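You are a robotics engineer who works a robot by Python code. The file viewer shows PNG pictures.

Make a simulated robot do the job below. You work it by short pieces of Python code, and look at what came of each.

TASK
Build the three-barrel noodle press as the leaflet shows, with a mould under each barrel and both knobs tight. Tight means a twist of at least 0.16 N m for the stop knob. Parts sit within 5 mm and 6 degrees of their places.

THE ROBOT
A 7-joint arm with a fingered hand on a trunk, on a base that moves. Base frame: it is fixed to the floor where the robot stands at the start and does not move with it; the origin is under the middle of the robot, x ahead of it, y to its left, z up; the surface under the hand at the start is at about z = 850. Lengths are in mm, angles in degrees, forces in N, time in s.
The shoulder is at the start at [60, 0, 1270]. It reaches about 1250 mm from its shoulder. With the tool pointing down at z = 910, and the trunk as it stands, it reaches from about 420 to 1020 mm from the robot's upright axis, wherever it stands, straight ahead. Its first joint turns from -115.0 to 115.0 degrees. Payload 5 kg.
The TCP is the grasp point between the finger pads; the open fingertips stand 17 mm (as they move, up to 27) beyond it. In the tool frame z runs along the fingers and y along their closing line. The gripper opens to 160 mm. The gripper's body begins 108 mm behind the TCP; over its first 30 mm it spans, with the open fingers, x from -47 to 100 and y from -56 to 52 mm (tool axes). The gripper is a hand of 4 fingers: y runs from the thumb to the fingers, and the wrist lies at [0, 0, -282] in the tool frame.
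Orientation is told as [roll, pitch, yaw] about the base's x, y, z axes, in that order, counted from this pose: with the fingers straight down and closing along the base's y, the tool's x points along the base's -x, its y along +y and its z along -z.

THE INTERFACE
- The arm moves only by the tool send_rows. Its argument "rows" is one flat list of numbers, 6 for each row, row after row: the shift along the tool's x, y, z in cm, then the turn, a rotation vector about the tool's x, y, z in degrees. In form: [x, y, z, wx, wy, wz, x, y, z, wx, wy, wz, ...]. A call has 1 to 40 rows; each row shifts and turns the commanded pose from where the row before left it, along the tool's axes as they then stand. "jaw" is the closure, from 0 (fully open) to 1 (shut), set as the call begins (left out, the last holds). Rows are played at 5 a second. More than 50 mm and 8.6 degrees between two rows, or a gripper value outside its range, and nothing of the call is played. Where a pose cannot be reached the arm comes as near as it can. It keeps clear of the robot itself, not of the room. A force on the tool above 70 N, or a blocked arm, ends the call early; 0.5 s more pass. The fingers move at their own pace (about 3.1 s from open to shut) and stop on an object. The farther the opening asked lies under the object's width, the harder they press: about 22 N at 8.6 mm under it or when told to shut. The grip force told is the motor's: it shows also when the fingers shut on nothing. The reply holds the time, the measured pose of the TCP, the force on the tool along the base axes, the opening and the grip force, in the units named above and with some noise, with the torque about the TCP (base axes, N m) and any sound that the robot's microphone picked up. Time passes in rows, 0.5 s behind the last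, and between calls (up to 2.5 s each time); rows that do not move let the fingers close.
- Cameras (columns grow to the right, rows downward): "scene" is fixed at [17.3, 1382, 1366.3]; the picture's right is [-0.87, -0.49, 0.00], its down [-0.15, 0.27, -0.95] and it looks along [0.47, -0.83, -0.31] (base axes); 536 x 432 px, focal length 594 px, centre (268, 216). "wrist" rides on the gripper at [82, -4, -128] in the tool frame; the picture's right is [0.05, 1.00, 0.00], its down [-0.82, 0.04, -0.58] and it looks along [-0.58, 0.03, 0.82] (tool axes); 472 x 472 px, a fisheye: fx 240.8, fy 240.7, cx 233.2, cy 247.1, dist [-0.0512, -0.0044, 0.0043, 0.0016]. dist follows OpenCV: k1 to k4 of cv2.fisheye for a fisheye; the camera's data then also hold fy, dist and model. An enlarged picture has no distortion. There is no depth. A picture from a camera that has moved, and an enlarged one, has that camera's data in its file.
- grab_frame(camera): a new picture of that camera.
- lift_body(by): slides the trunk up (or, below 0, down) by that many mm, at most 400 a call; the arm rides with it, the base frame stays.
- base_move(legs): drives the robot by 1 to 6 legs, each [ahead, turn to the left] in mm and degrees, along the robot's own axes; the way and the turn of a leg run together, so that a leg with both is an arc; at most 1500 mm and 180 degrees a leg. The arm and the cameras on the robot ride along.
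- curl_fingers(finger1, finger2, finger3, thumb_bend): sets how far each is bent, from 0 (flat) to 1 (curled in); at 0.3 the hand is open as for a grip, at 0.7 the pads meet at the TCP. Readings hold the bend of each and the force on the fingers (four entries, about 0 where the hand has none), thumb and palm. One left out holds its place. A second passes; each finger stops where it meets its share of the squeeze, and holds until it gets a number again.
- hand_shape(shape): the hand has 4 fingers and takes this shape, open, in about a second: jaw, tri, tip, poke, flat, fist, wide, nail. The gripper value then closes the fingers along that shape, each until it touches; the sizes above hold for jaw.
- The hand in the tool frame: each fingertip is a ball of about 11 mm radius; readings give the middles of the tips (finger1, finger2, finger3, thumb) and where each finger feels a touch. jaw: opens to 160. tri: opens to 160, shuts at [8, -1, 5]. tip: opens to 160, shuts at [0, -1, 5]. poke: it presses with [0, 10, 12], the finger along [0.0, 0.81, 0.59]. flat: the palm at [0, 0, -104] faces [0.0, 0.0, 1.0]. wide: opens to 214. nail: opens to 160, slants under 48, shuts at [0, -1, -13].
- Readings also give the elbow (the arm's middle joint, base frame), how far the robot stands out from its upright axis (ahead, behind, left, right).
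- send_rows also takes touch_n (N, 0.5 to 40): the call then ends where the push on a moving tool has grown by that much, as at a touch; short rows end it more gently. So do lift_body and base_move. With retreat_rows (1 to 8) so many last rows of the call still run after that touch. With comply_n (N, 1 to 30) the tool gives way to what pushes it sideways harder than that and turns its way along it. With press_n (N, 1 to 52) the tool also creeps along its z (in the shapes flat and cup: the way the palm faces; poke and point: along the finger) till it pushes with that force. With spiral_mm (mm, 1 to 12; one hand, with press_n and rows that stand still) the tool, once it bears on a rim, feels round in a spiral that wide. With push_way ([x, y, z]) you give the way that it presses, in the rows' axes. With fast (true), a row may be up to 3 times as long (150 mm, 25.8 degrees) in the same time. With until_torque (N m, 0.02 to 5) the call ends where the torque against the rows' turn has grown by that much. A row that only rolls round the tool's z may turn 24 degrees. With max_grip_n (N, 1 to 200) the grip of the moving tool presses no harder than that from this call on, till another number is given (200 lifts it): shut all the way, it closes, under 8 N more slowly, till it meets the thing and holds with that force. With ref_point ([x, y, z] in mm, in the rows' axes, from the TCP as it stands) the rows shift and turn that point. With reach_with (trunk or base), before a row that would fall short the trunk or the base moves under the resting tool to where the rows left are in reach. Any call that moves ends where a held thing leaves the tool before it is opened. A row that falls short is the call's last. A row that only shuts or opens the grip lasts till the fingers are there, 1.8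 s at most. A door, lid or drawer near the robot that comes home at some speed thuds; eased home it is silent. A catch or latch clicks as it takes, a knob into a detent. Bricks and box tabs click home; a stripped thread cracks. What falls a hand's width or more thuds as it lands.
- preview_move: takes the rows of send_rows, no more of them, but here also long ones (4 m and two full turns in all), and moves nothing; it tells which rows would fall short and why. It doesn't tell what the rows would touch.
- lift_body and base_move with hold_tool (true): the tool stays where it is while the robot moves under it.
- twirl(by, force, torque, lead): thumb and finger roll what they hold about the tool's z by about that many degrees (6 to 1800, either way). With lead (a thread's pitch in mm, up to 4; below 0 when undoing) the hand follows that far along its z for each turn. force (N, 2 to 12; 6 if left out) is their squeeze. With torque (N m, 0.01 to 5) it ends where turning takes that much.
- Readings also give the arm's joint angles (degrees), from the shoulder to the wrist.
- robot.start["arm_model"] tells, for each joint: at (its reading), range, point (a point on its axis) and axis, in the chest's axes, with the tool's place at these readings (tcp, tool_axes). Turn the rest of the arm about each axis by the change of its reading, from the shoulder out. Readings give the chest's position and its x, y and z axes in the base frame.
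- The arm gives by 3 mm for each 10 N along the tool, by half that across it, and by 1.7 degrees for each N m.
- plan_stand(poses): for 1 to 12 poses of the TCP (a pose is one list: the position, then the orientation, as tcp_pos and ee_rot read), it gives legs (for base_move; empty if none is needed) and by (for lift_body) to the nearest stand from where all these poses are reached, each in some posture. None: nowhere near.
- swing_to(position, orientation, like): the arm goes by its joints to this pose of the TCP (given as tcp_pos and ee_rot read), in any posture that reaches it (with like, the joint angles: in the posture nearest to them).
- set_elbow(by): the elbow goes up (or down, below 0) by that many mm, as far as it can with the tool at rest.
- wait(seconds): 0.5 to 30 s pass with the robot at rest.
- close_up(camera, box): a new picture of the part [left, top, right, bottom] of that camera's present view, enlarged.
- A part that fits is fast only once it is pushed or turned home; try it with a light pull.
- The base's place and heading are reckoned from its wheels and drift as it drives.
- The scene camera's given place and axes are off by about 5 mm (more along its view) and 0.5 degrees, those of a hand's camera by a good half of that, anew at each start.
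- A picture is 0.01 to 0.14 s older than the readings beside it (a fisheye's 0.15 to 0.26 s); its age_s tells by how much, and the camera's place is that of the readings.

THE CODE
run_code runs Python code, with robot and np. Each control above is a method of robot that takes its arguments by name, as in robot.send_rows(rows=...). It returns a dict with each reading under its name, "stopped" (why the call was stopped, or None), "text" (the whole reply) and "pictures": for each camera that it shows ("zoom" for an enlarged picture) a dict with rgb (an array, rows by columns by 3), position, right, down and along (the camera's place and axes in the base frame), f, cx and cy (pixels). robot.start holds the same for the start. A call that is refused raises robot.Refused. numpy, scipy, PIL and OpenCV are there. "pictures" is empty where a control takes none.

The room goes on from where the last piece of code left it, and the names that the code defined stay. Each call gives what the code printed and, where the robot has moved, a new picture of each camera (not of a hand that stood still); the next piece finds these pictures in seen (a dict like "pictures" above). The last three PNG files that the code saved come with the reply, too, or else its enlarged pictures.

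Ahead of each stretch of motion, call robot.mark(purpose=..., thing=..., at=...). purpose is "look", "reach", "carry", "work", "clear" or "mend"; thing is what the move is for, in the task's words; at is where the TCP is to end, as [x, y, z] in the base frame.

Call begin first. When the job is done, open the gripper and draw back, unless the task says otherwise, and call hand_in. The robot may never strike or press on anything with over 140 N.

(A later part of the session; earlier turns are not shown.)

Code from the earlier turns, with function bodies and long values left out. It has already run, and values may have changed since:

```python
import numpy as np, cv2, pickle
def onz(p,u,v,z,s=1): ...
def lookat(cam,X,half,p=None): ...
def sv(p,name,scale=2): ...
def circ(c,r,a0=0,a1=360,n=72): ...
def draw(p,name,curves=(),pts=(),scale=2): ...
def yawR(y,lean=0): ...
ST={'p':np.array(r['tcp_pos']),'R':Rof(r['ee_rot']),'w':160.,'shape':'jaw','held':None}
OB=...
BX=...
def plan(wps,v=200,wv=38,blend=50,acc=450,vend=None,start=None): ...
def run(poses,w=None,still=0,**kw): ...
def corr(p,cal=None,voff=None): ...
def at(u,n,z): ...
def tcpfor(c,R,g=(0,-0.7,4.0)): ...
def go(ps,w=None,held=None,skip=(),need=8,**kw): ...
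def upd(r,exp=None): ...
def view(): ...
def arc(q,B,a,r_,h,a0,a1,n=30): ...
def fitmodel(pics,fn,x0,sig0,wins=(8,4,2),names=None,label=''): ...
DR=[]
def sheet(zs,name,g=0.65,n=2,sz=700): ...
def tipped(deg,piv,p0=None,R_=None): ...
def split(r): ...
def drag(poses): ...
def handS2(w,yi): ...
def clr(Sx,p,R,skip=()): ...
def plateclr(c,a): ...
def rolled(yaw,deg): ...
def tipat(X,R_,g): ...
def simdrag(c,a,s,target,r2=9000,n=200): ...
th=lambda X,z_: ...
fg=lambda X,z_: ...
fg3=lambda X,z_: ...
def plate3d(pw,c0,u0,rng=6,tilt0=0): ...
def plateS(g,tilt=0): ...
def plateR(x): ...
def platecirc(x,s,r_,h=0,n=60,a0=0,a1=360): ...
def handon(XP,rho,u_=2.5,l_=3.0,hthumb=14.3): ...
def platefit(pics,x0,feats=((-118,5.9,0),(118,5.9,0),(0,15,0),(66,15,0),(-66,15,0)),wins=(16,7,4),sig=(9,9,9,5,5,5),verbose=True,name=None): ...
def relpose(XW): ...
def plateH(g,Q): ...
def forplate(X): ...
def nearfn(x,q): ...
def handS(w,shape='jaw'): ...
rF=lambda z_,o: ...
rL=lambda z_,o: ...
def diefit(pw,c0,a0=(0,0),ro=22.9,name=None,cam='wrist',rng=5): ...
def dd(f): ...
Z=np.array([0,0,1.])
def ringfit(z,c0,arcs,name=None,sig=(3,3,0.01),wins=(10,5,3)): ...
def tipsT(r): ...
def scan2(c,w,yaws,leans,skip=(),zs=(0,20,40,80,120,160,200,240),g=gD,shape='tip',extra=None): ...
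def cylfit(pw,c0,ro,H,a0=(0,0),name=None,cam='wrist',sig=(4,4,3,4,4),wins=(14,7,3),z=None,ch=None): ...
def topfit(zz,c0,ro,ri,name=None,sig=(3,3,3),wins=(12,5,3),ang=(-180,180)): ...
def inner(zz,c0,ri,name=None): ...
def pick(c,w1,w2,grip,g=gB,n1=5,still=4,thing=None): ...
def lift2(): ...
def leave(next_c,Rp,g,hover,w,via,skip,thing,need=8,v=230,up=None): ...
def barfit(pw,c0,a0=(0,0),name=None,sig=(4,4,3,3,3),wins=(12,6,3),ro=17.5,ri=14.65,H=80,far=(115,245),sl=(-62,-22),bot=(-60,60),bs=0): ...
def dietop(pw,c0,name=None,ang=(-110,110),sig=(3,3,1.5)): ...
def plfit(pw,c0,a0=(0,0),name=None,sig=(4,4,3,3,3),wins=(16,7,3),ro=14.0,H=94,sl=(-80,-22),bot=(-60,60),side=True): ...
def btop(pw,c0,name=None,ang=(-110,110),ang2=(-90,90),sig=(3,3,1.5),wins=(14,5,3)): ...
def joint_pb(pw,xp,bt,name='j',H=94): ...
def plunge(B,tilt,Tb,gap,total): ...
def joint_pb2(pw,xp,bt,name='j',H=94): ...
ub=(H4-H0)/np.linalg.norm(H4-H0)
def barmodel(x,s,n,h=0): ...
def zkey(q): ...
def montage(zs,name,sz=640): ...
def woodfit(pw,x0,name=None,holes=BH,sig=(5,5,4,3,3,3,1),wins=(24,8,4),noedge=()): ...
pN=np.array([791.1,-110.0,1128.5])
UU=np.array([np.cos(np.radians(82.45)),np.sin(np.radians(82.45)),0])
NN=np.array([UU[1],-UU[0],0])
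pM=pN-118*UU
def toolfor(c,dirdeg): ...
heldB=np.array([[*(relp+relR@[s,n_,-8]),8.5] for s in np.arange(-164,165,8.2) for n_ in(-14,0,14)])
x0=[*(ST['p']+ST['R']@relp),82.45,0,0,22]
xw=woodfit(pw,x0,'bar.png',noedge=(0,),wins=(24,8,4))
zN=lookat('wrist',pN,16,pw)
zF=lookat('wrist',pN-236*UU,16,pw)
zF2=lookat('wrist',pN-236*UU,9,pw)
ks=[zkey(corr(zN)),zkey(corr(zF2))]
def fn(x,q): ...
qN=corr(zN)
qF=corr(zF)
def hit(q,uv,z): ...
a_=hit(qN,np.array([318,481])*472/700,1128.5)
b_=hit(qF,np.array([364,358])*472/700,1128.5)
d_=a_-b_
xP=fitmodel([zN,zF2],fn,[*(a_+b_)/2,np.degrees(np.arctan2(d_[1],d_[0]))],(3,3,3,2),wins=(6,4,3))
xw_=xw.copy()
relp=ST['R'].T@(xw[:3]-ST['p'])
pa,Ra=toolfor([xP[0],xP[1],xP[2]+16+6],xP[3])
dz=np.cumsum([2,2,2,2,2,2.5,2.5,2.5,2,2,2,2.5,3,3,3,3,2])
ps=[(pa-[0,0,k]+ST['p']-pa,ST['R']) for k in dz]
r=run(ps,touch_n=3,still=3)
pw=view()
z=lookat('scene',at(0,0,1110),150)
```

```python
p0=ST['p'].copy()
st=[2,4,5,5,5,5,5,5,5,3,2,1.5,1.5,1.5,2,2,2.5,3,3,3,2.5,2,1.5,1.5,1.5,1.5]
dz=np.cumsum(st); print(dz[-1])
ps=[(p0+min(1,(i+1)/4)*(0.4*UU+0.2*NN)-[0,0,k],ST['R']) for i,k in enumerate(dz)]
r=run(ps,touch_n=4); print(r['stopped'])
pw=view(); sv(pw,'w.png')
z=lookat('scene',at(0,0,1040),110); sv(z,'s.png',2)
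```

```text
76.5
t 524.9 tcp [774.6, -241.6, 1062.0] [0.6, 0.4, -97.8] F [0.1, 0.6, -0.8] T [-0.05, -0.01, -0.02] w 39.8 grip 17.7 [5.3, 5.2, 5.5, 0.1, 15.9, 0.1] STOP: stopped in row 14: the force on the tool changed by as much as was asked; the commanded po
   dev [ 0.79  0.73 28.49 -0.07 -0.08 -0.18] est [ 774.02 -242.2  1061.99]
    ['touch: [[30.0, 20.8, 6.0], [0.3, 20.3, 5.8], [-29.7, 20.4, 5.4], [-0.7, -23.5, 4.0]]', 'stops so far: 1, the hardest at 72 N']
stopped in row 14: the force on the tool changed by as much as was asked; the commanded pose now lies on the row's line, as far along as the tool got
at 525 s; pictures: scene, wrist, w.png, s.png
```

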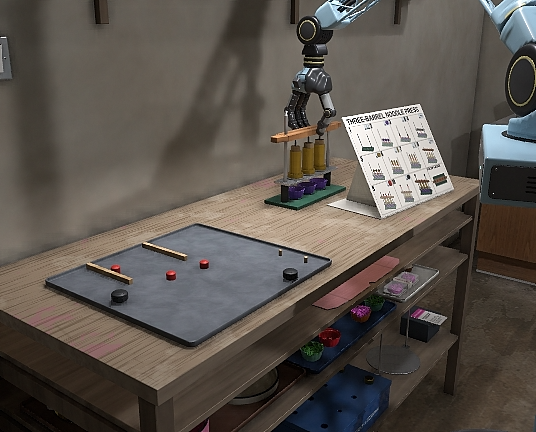

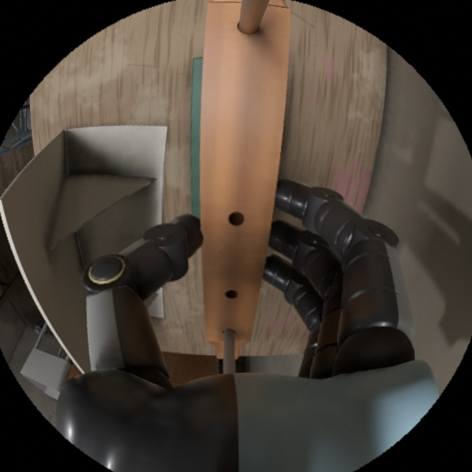

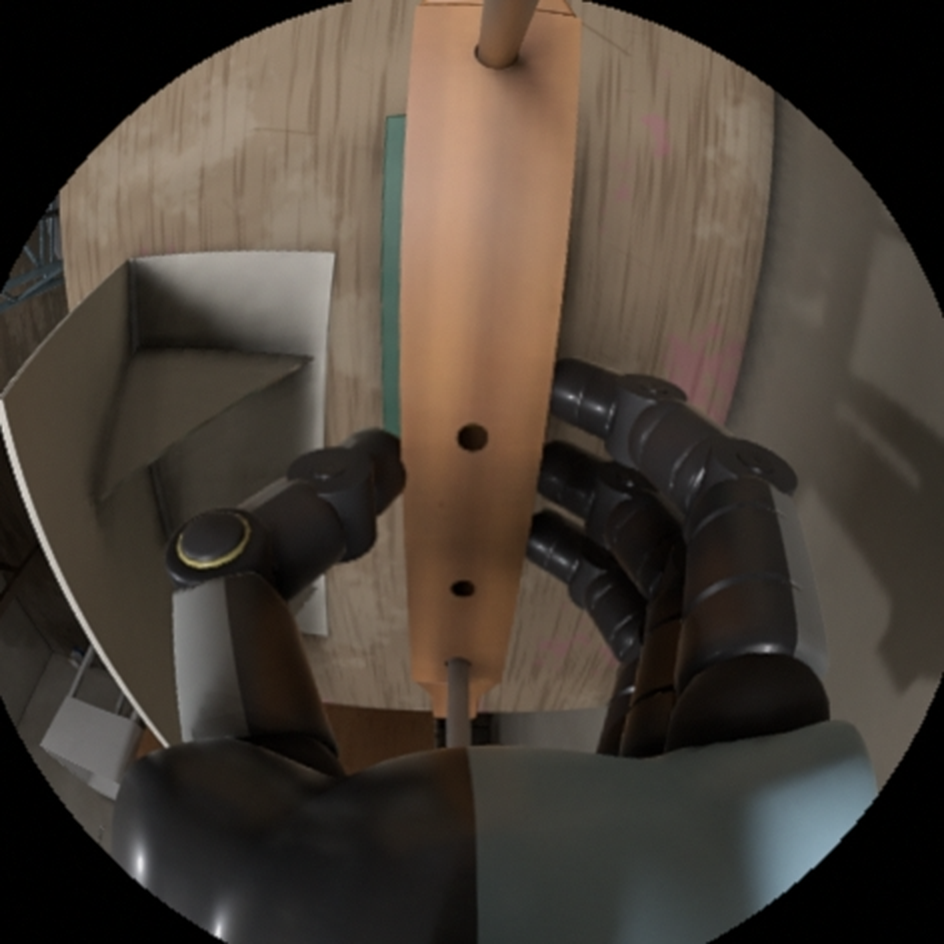

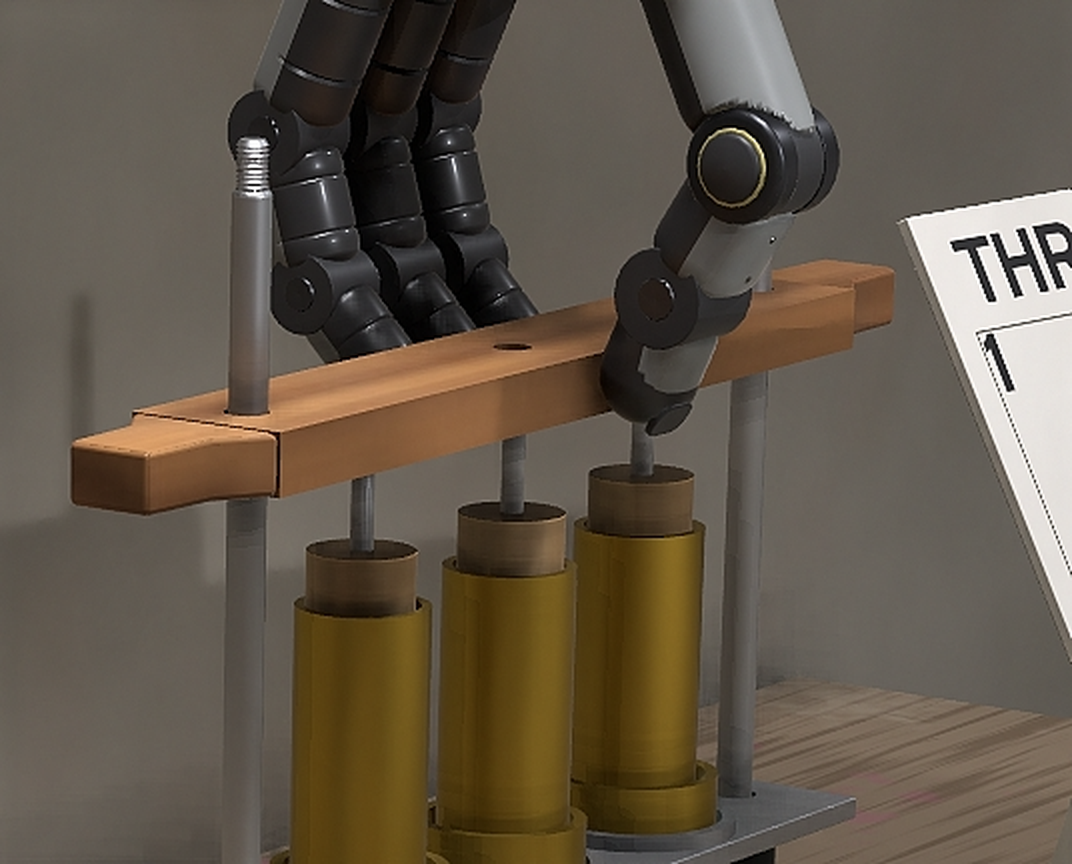

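```python
x0=[*(ST['p']+ST['R']@relp),82.44,0,0,22]
xw=woodfit(pw,x0,'bar.png',holes=((0,4.93),(-66,4.93),(100,0.01),(-100,0.01)) if False else ((0,4.93),(-66,4.93),(118,5.73),(-118,5.73)),noedge=(0,),wins=(8,5,3))
print(r['text'])
zs=[lookat('scene',barmodel(xw,s,0,-22)[0],26) for s in(66,0,-66)]
for z,s in zip(zs,(66,0,-66)):
    pass
sheet(zs+[lookat('wrist',barmodel(xw,0,0)[0],12,pw)],'p.png',g=0.7)
```

```text
[ 775.39 -226.77 1062.95   82.33    0.04   -0.     22.  ] +- [0.02 0.05 0.08 0.01 0.03 0.32 0.02] [(40, 0.17), (40, 0.13), (10, 0.06), (10, 0.33), (30, 0.29), (10, 0.12), (10, 0.08), (31, 0.22), (10, 0.09), (10, 0.33)]
t: 524.9
tcp_pos: [774.6, -241.6, 1062.0]
ee_rot: [0.6, 0.4, -97.8]
contact_force: [0.1, 0.6, -0.8]
torque: [-0.05, -0.01, -0.02]
gripper_width: 39.8
grasp_force: 17.7
shape: jaw
bend: [0.61, 0.61, 0.61, 0.6]
finger forces: [5.3, 5.2, 5.5, 0.1, 15.9, 0.1]
fingertips: [[30.3, 29.5, 4.9], [0.0, 30.6, 5.7], [-30.0, 30.7, 6.2], [-1.1, -32.0, 3.9]]
touch: [[30.0, 20.8, 6.0], [0.3, 20.3, 5.8], [-29.7, 20.4, 5.4], [-0.7, -23.5, 4.0]]
joint angles: [62.8, 49.2, 36.7, 84.8, -32.2, 56.4, 0.7]
elbow: [368.7, -172.5, 1567.2]
joints allow a turn about the tool's z of: [230.0, -190.0]
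trunk travel left (down, up): [-621.0, 369.0]
robot x, y, heading: [47.9, 116.6, 10.7]
stands out: [736.0, 310.0, 350.0, 554.0]
chest position: [45.1, 115.5, 1265.3]
chest axes: [[0.9822, 0.1879, 0.0], [-0.1879, 0.9822, 0.0004], [0.0001, -0.0004, 1.0]]
stops so far: 1, the hardest at 72 N
stopped in row 14: the force on the tool changed by as much as was asked; the commanded pose now lies on the row's line, as far along as the tool got
at 525 s; pictures: t_.png, bar.png, p.png
```

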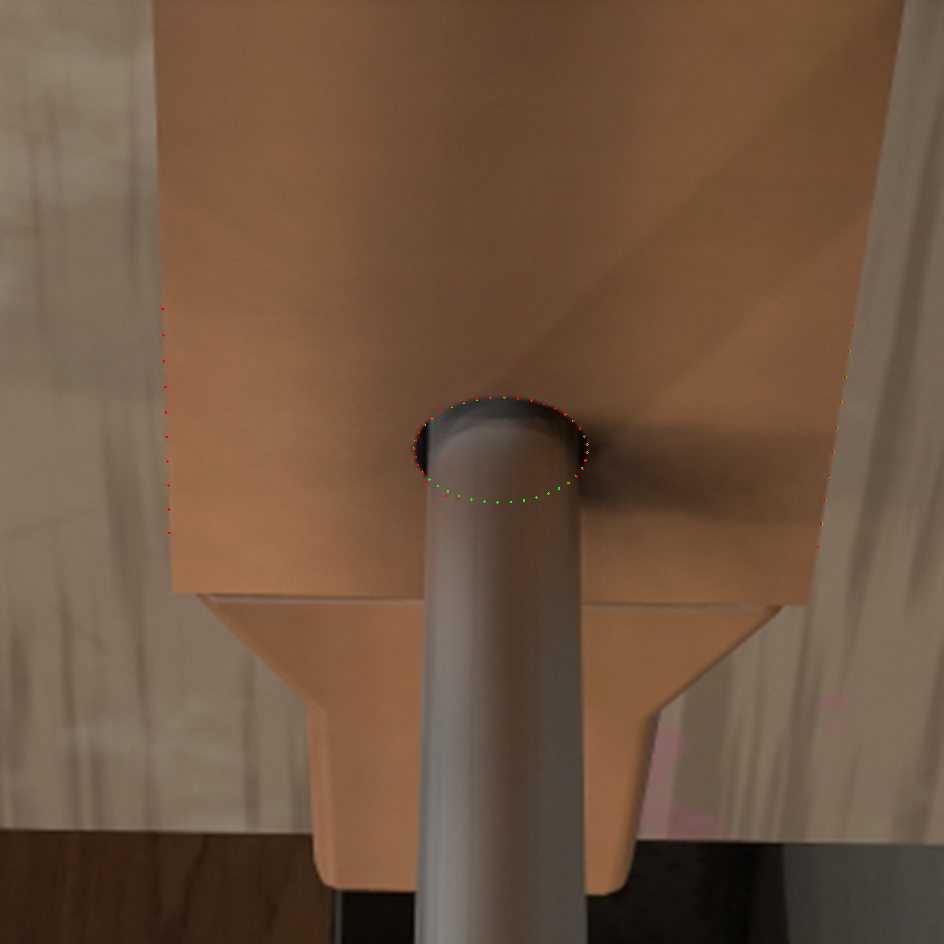

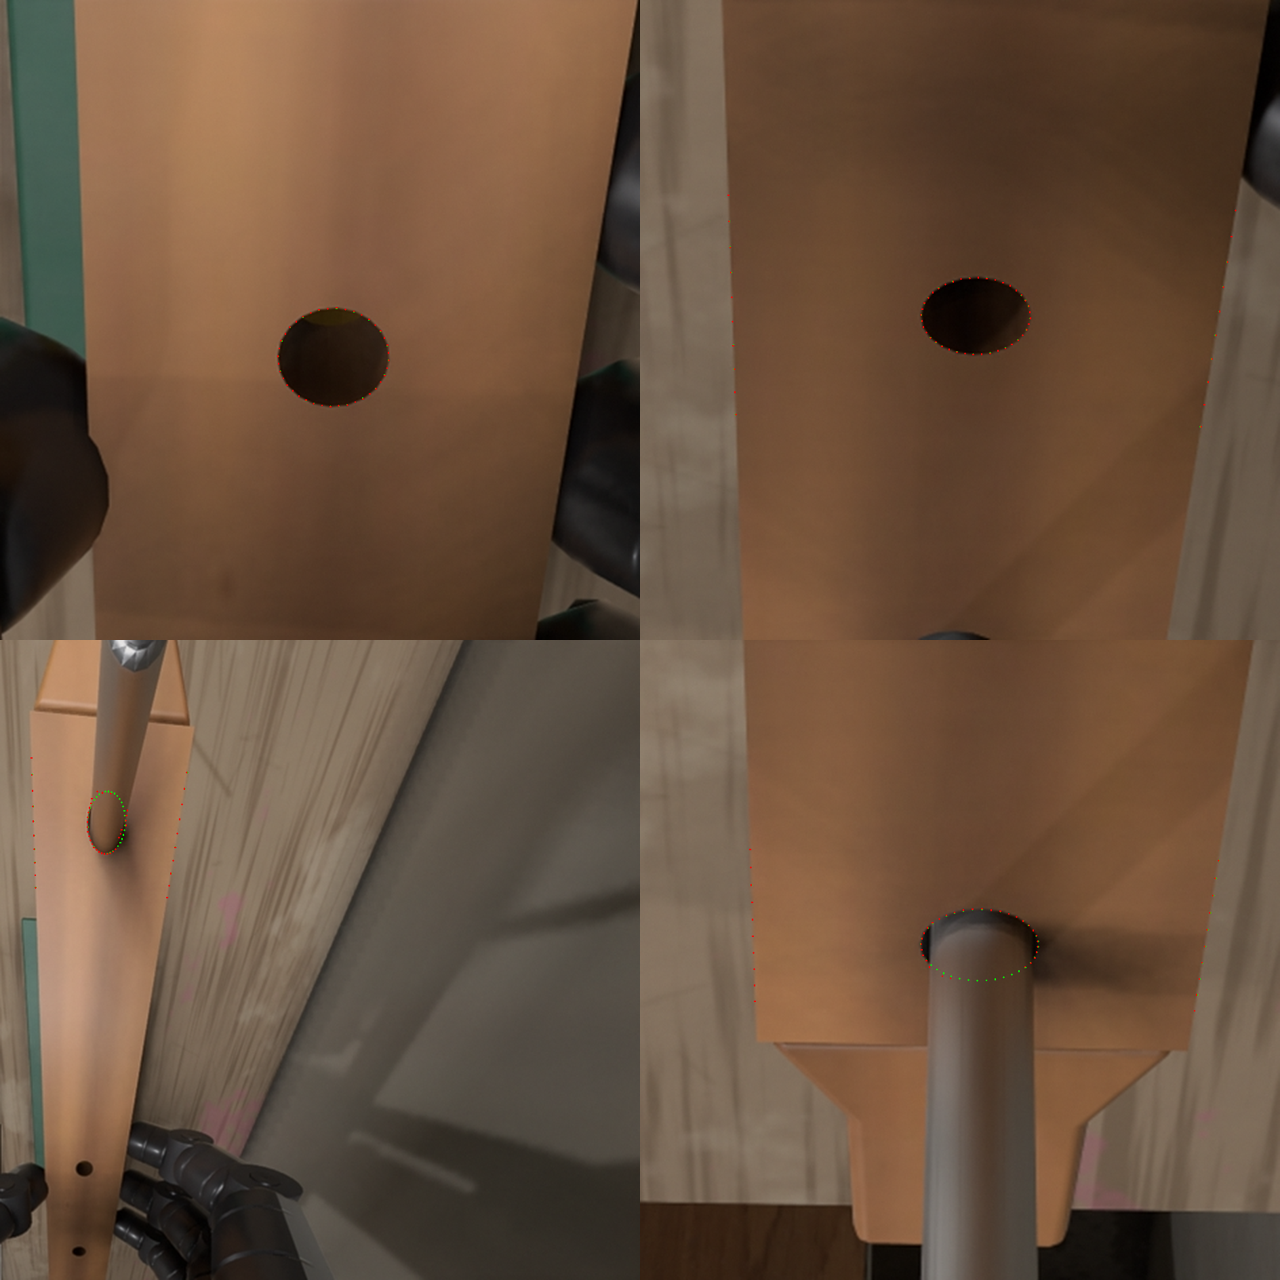

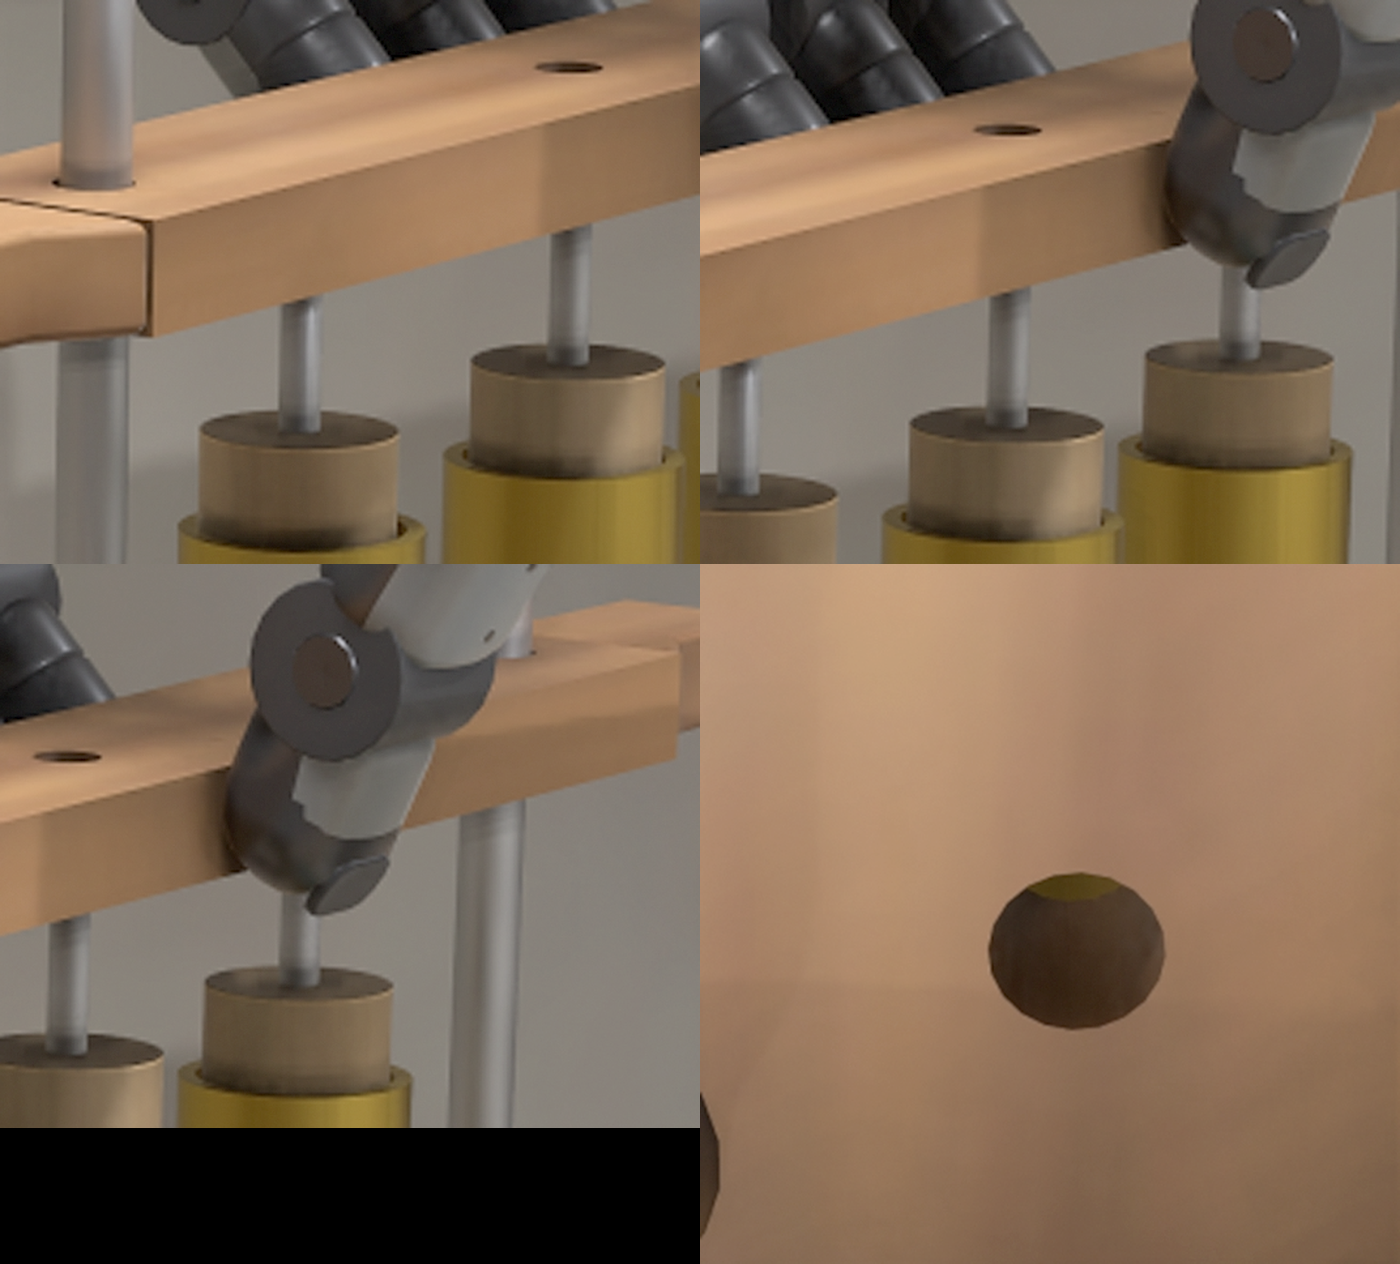

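```python
p0=ST['p'].copy()
robot.mark(purpose='work',thing='bar',at=(p0-[0,0,26]).tolist())
r=run([(p0-[0,0,0.8],ST['R']),(p0-[0,0,1.6],ST['R'])],still=4,touch_n=8)
print(r.get('mean force'),r['contact_force'],r['torque'])
Fm=np.array(r.get('mean force') or r['contact_force']); Tq=np.array(r['torque'])
print('tool frame',ST['R'].T@(Fm+[0,0,1.65]),ST['R'].T@Tq)
```

```text
t 526.2 tcp [774.8, -242.1, 1061.6] [0.6, 0.4, -97.8] F [-0.32, -2.01, -0.71] T [-0.05, 0.0, 0.01] w 39.3 grip 17.0 [5.5, 5.3, 5.6, 0.0, 15.9, 0.1] 
   dev [ 0.83 -0.05  0.87 -0.07 -0.07 -0.14] est [ 774.   -242.05 1060.78]
    ['touch: [[30.2, 21.7, 5.5], [-0.8, 21.5, 6.3], [-30.1, 20.7, 6.4], [0.9, -23.4, 3.9]]', 'stops so far: 1, the hardest at 72 N']
[-0.32, -2.01, -0.71] [-0.1, -2.4, -0.5] [-0.05, 0.0, 0.01]
tool frame [-2.03 -0.04 -0.96] [-0.01 -0.05 -0.01]
at 526 s; pictures: scene, wrist
```

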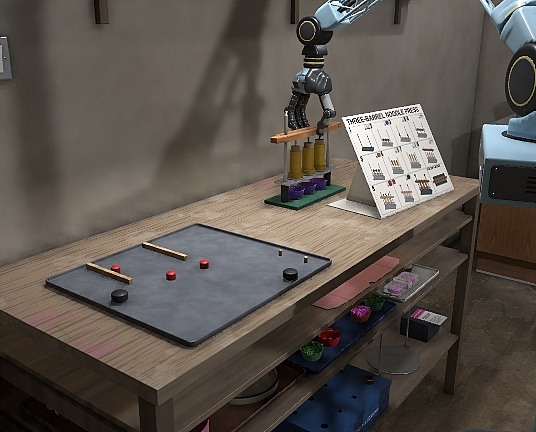

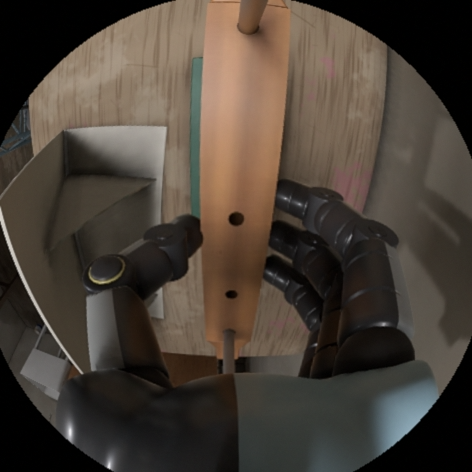

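```python
p0=ST['p'].copy()
st=[0.5,1,1.5,1.5,1.5,2,2.5,2.5,2.5,2.5,2,2,1.5,1.5,1.5]
dz=np.cumsum(st); print(dz[-1])
ps=[(p0+min(1,(i+1)/2)*(-0.6*UU)-[0,0,k],ST['R']) for i,k in enumerate(dz)]
r=run(ps,touch_n=6); print(r['stopped'])
Fm=np.array(r['contact_force']); Tq=np.array(r['torque'])
print('tool frame',ST['R'].T@(Fm+[0,0,1.65]),ST['R'].T@Tq)
pw=view(); sv(pw,'w.png')
z=lookat('scene',at(0,0,1040),110); sv(z,'s.png',2)
```

```text
26.5
t 529.6 tcp [774.5, -242.2, 1036.8] [0.6, 0.5, -97.8] F [1.3, -2.4, 1.9] T [0.0, -0.01, 0.03] w 39.9 grip 16.6 [5.5, 5.2, 6.5, 0.0, 16.7, 0.1] 
   dev [ 0.58  0.44  2.52  0.03 -0.08 -0.14] est [ 774.06 -242.54 1035.15]
    ['touch: [[30.5, 20.8, 6.0], [0.0, 20.8, 5.6], [-30.5, 21.4, 6.0], [-0.4, -22.7, 4.1]]', 'stops so far: 1, the hardest at 72 N']
None
tool frame [-2.18  1.64 -3.55] [-0.01  0.   -0.03]
at 530 s; pictures: scene, wrist, w.png, s.png
```

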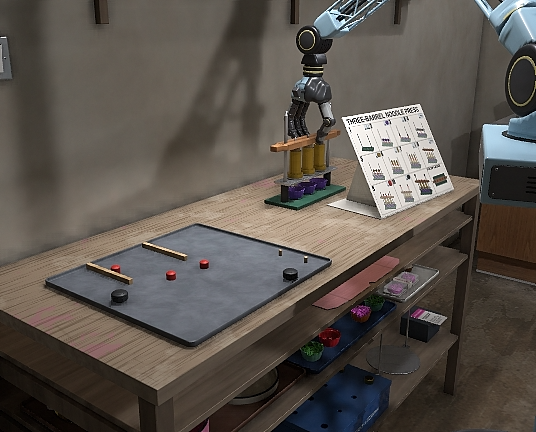

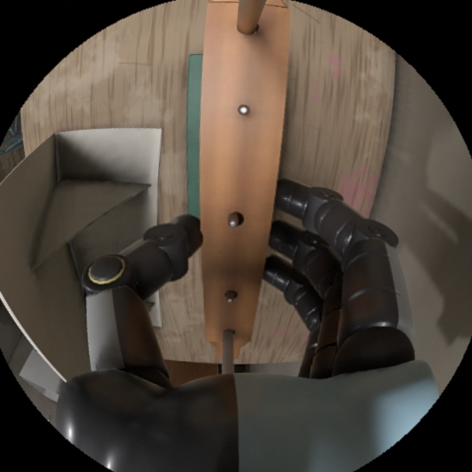

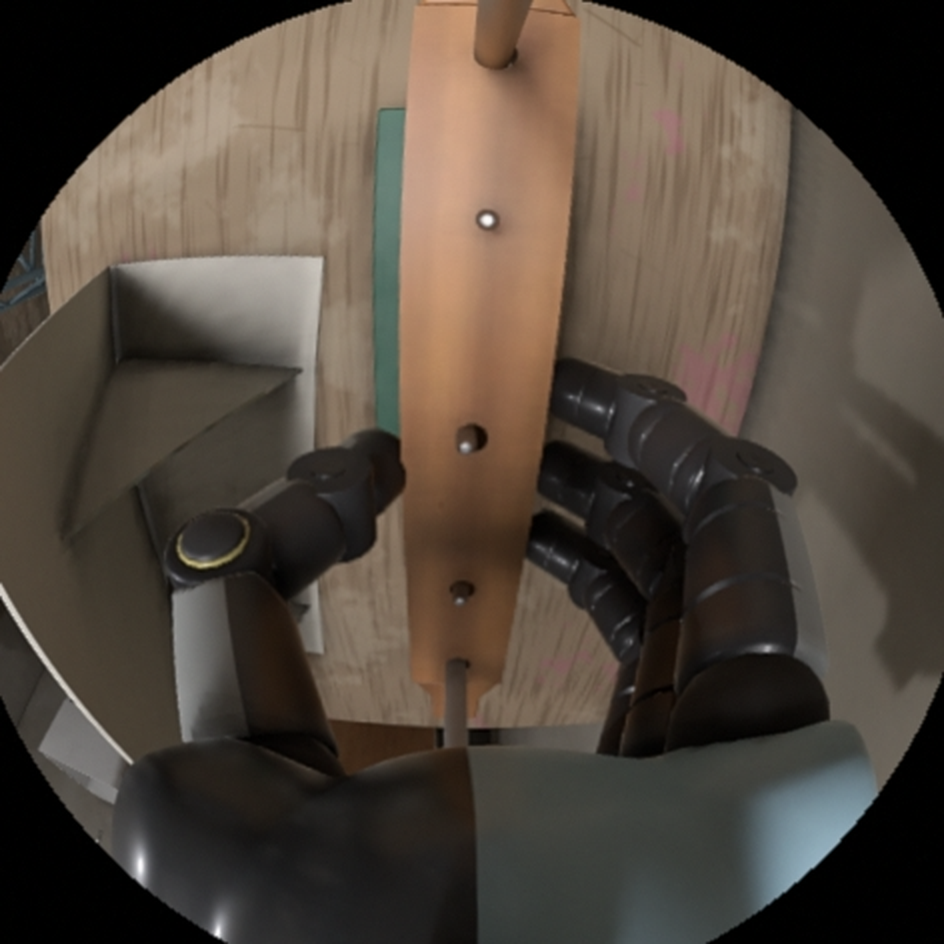

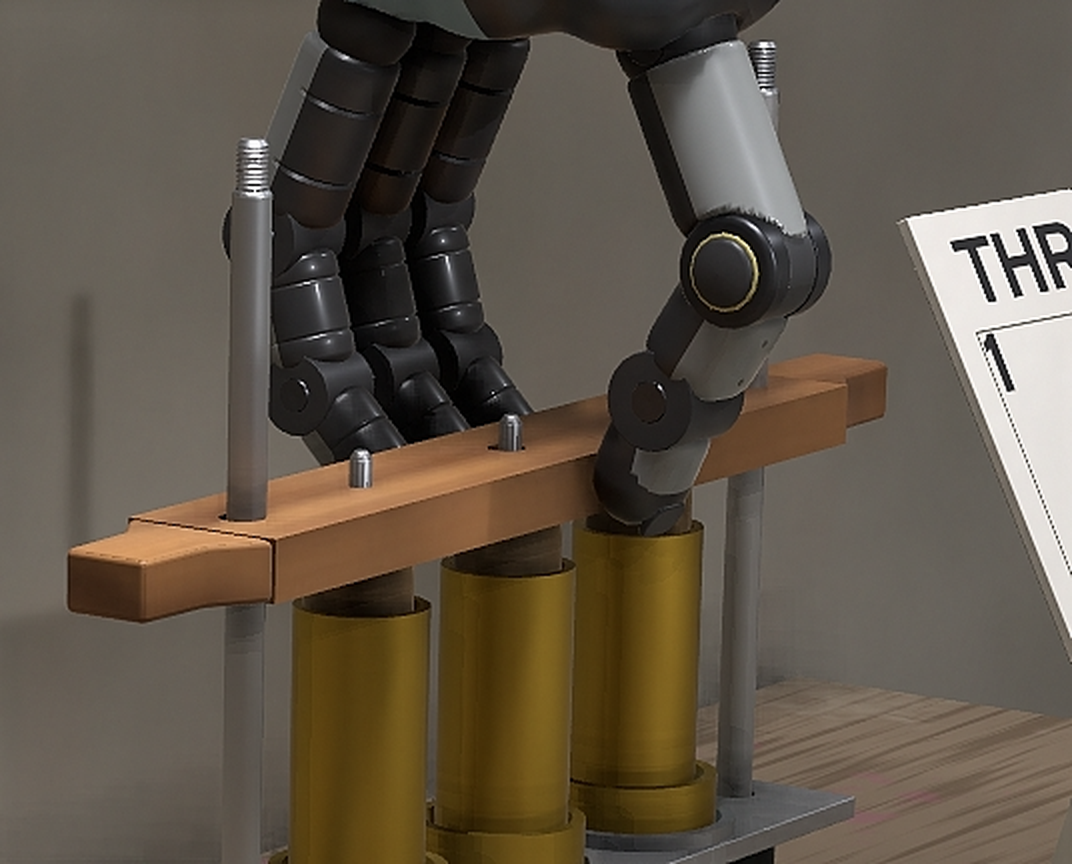

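```python
x0=[*(ST['p']+ST['R']@relp+[0,0,1.5]),82.44,0,0,22]
def hit(q,uv,z):
    d=np.array(q['along'])+np.array(q['right'])*(uv[0]-q['cx'])/q['f']+np.array(q['down'])*(uv[1]-q['cy'])/q['f']
    o=np.array(q['position']); return o+d*(z-o[2])/d[2]
zs=[lookat('wrist',barmodel(np.array(x0),s,0,5)[0],11,pw) for s in(66,0,-66)]
sheet(zs+[lookat('scene',at(66,0,1041),16)],'p.png',g=0.8)
nb=np.array([ub[1],-ub[0],0])
cb0=np.array([785.5,385.7,0])
BX['stick0']=((cb0-22*nb)[:2],(cb0+138*nb)[:2],5,854,866.3)
BX['stick1']=((cb0+154*ub-22*nb)[:2],(cb0+154*ub+138*nb)[:2],5,854,866.3)
BX['Bar']=((pM-171*UU)[:2],(pM+171*UU)[:2],22,1021,1037)
zt=lookat('scene',[800,470,860],150); draw(zt,'t.png',curves=[np.c_[np.linspace(BX[k][0],BX[k][1],30),np.full(30,866.3)] for k in('stick0','stick1')]+[circ(np.array([*OB[k][:2],866.3]),10,n=24) for k in('c1','c2','c3')])
gC=np.array([0,-0.7,5.3])
for k in('c1','c2','c3'):
    print(k); scan2([*OB[k][:2],868.3],30,[-150,-125,-110,-98,-85,-70,-50],[0],skip=('floor',k),zs=(0,20),g=gC)
for u_ in(66,0,-66):
    print(u_); scan2(pM+u_*UU+[0,0,1050-1128.5],30,[-125,-110,-98,-85,-70],[0],skip=('floor','Bar','P0p','P1p','P2p'),zs=(0,20,40,60,80,100),g=gC)
```

```text
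c1
lean 0 -150:-10stick0/27c2  -125:2stick0/47c3  -110:22c3/24stick0  -98:1c3/16stick1  -85:-5stick1/-5c3  -70:-7stick1/4c3  -50:-6stick1/2c3
c2
lean 0 -150:16stick0/49c1  -125:-5stick0/61c1  -110:-2stick0/65rimB  -98:1stick0/67c1  -85:-10stick0/59c1  -70:7stick0/37c1  -50:8c1/19stick0
c3
lean 0 -150:-7stick1/-1rimB  -125:-9stick1/-3rimB  -110:-8stick1/3rimB  -98:-4stick1/11rimB  -85:-9stick1/4rimB  -70:-10stick1/-3rimB  -50:-8stick1/3rimB
66
lean 0 -125:20P0/28postN  -110:20P0/29postN  -98:20P0/29postN  -85:20P0/29postN  -70:20P0/20postN
0
lean 0 -125:20P1/31B1  -110:20P1/31B1  -98:20P1/31B1  -85:20P1/31B1  -70:20P1/31B1
-66
lean 0 -125:19P2/19postF  -110:19P2/29postF  -98:19P2/29postF  -85:19P2/29postF  -70:19P2/27postF
at 530 s; pictures: p.png, t.png
```

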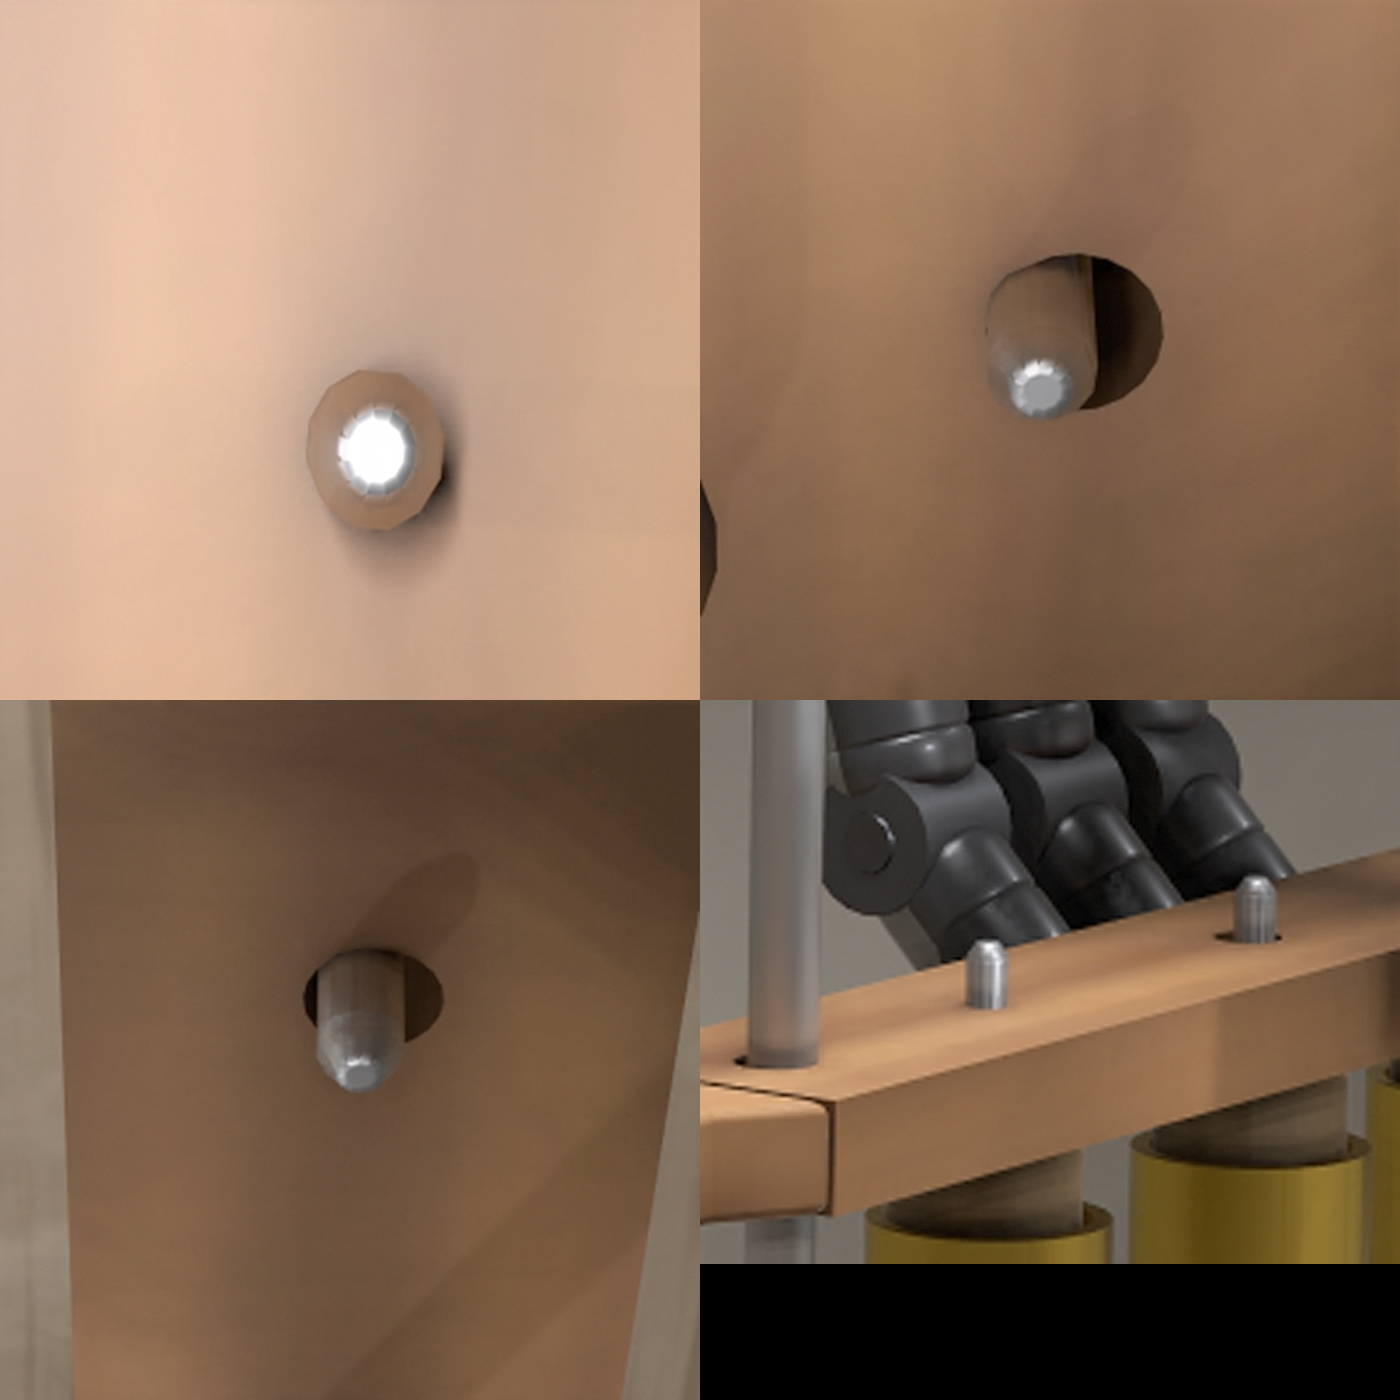

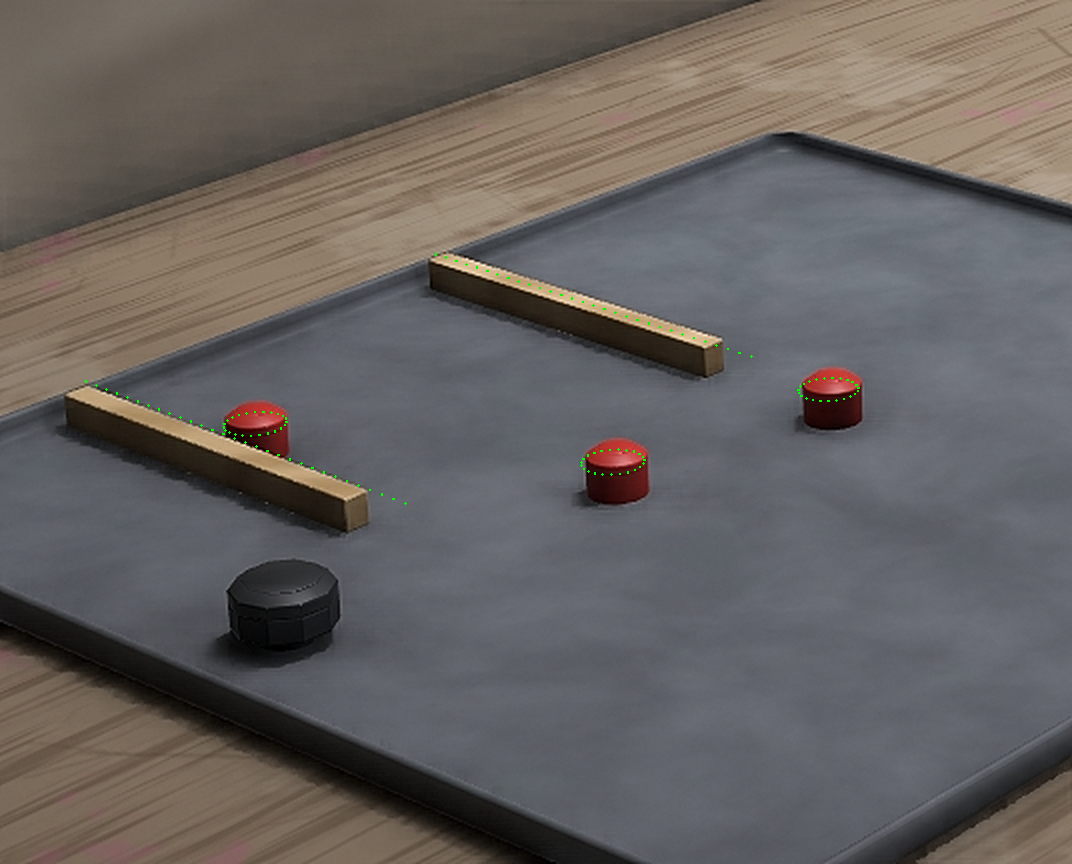

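```python
BX['stick0']=(np.array([787.5,385.5]),np.array([920.5,367]),5,854,866.3)
BX['stick1']=(np.array([809.5,544.]),np.array([942.5,525.5]),5,854,866.3)
for k in('c1','c2','c3'):
    print(k); scan2([*OB[k][:2],868.3],30,[-125,-115,-108,-103,-98,-93,-85,-70],[0],skip=('floor',k),zs=(0,20),g=gC)
z1=lookat('scene',[749,483.5,862],16); z2=lookat('scene',[770,614,862],22)
draw(z1,'a.png',curves=[circ(np.array([749.5,483.5,854.3+h]),r_,n=40) for h,r_ in((0,10),(12,10),(15,5.5))])
draw(z2,'b.png',curves=[circ(np.array([770.5,613.5,854.3+h]),r_,n=40) for h,r_ in((0,8),(5,16),(15,16),(18,11))])
```

```text
c1
lean 0 -125:2stick0/47c3  -115:16stick0/30c3  -108:18c3/28stick0  -103:9c3/30stick1  -98:1c3/22stick1  -93:-5c3/14stick1  -85:-5c3/1stick1  -70:-10stick1/4c3
c2
lean 0 -125:-4stick0/61c1  -115:-9stick0/65rimB  -108:1stick0/65rimB  -103:10stick0/66rimB  -98:9stick0/67c1  -93:0stick0/64c1  -85:-10stick0/59c1  -70:7stick0/37c1
c3
lean 0 -125:-9stick1/-3rimB  -115:-6stick1/-1rimB  -108:-3stick1/4rimB  -103:-1stick1/8rimB  -98:1stick1/11rimB  -93:-0stick1/9rimB  -85:-4stick1/4rimB  -70:-10stick1/-3rimB
at 530 s; pictures: a.png, b.png
```

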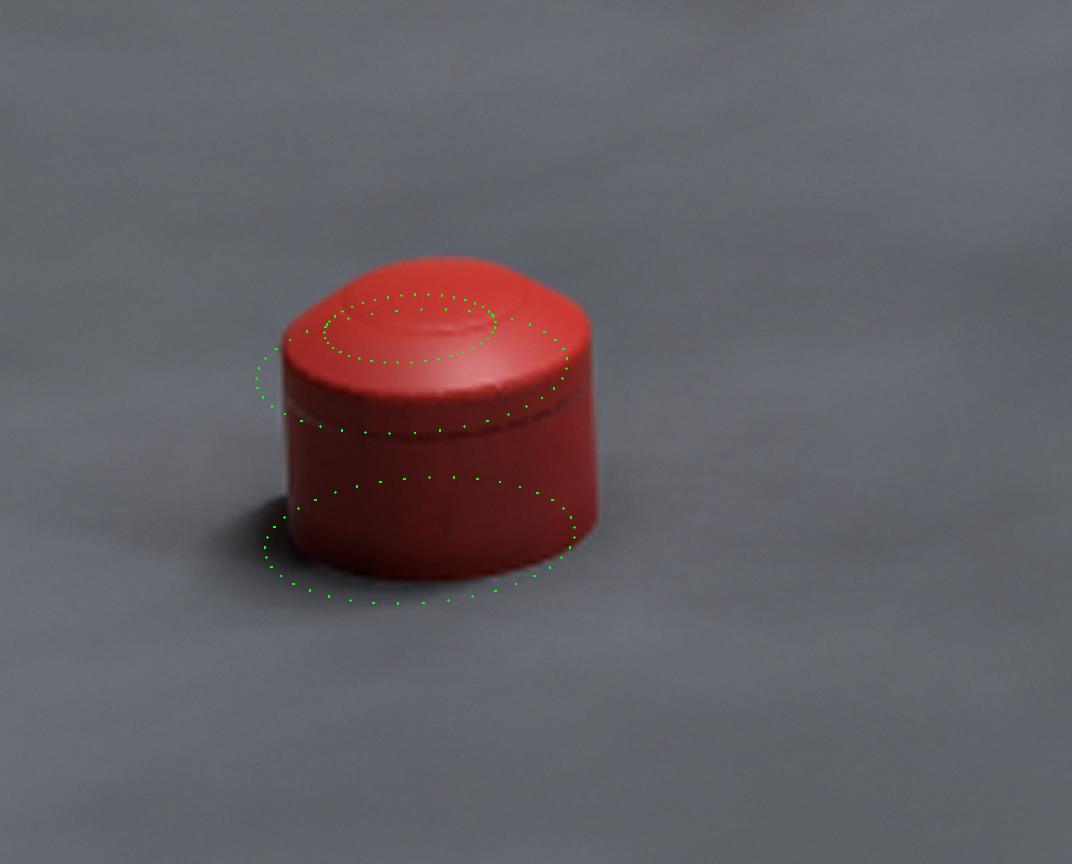

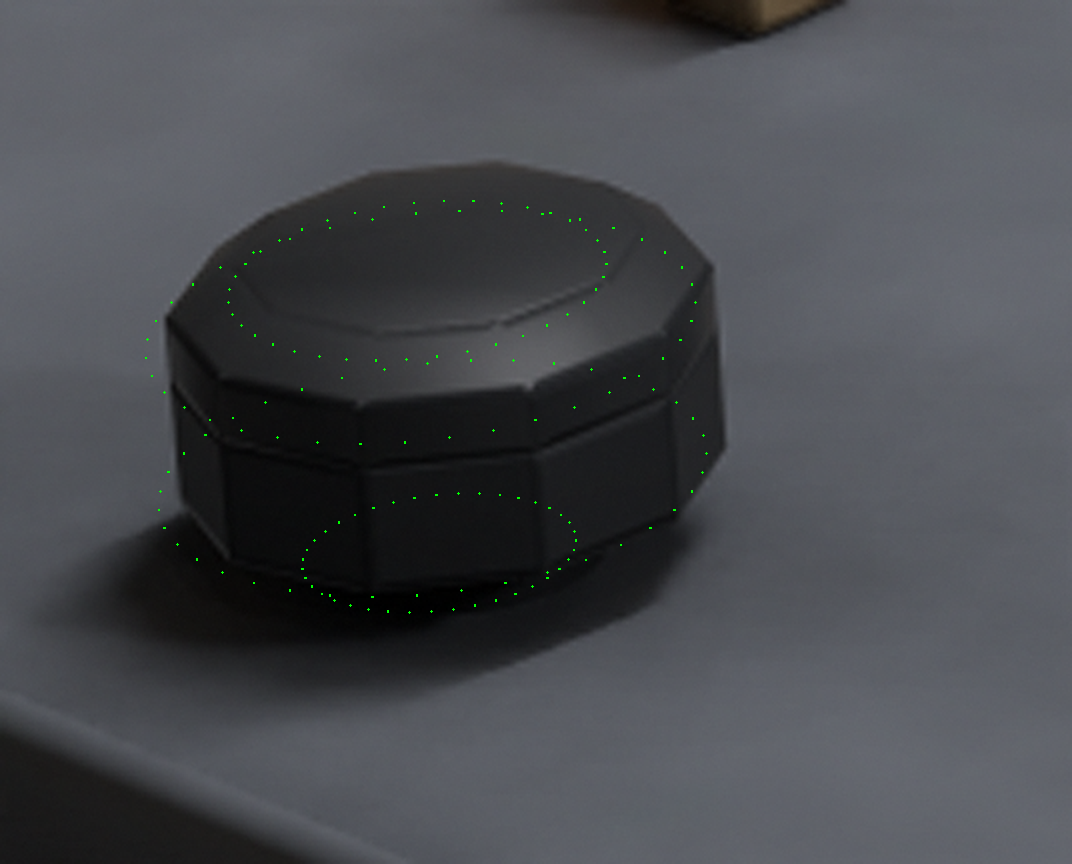

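```python
Rc=yawR(-100.5,0); cc=np.array([723.5,398.5,868.3])
pg=tcpfor(cc,Rc,gC)
p0=ST['p'].copy(); Rn=ST['R']
wps=[(p0+[0,0,60],Rn),(at(-5,-25,1168),Rn),(at(200,-45,1165),Rn),(pg+[0,-20,130],Rc),(pg+[0,0,30],Rc)]
ps=[(p0,Rn)]*2+plan(wps,v=230,blend=55)
robot.mark(purpose='reach',thing='cap',at=pg.tolist())
r=go(ps,w=58,skip=('Bar',),need=4)
r=robot.hand_shape(shape='tip'); ST['shape']='tip'; upd(r,(ST['p'],ST['R']))
pw=view()
z=lookat('scene',at(0,0,1020),130); sv(z,'s.png',2)
zc=lookat('wrist',cc,20,pw); sv(zc,'c.png')
```

```text
23 rows; clearance [('P1', (12.6, 0)), ('P2', (13.9, 0)), ('postN', (17.0, 9)), ('B1', (17.8, 0)), ('B2', (18.5, 0))]
wrist high: max z 1449, max n 788
t 536.1 tcp [721.6, 399.8, 904.5] [-0.1, -0.1, -100.1] F [-0.1, -0.4, 0.6] T [-0.02, -0.01, 0.03] w 57.3 grip 0.0 [0.0, 0.0, 0.0, 0.1, 0.1, 0.0] 
   dev [-2.59  1.43  0.9  -0.08  0.12  0.4 ] est [722.77 398.99 904.05]
    ['stops so far: 1, the hardest at 72 N']
t 537.0 tcp [721.9, 399.9, 904.4] [0.0, 0.0, -100.0] F [0.0, 0.3, -0.1] T [0.02, 0.02, 0.0] w 159.8 grip 0.0 [0.1, 0.0, 0.0, 0.1, 0.1, 0.0] 
   dev [-0.87  0.91  0.35  0.03 -0.05  0.32] est [722.7  399.04 904.07]
    ['stops so far: 1, the hardest at 72 N']
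at 537 s; pictures: scene, wrist, s.png, c.png
```

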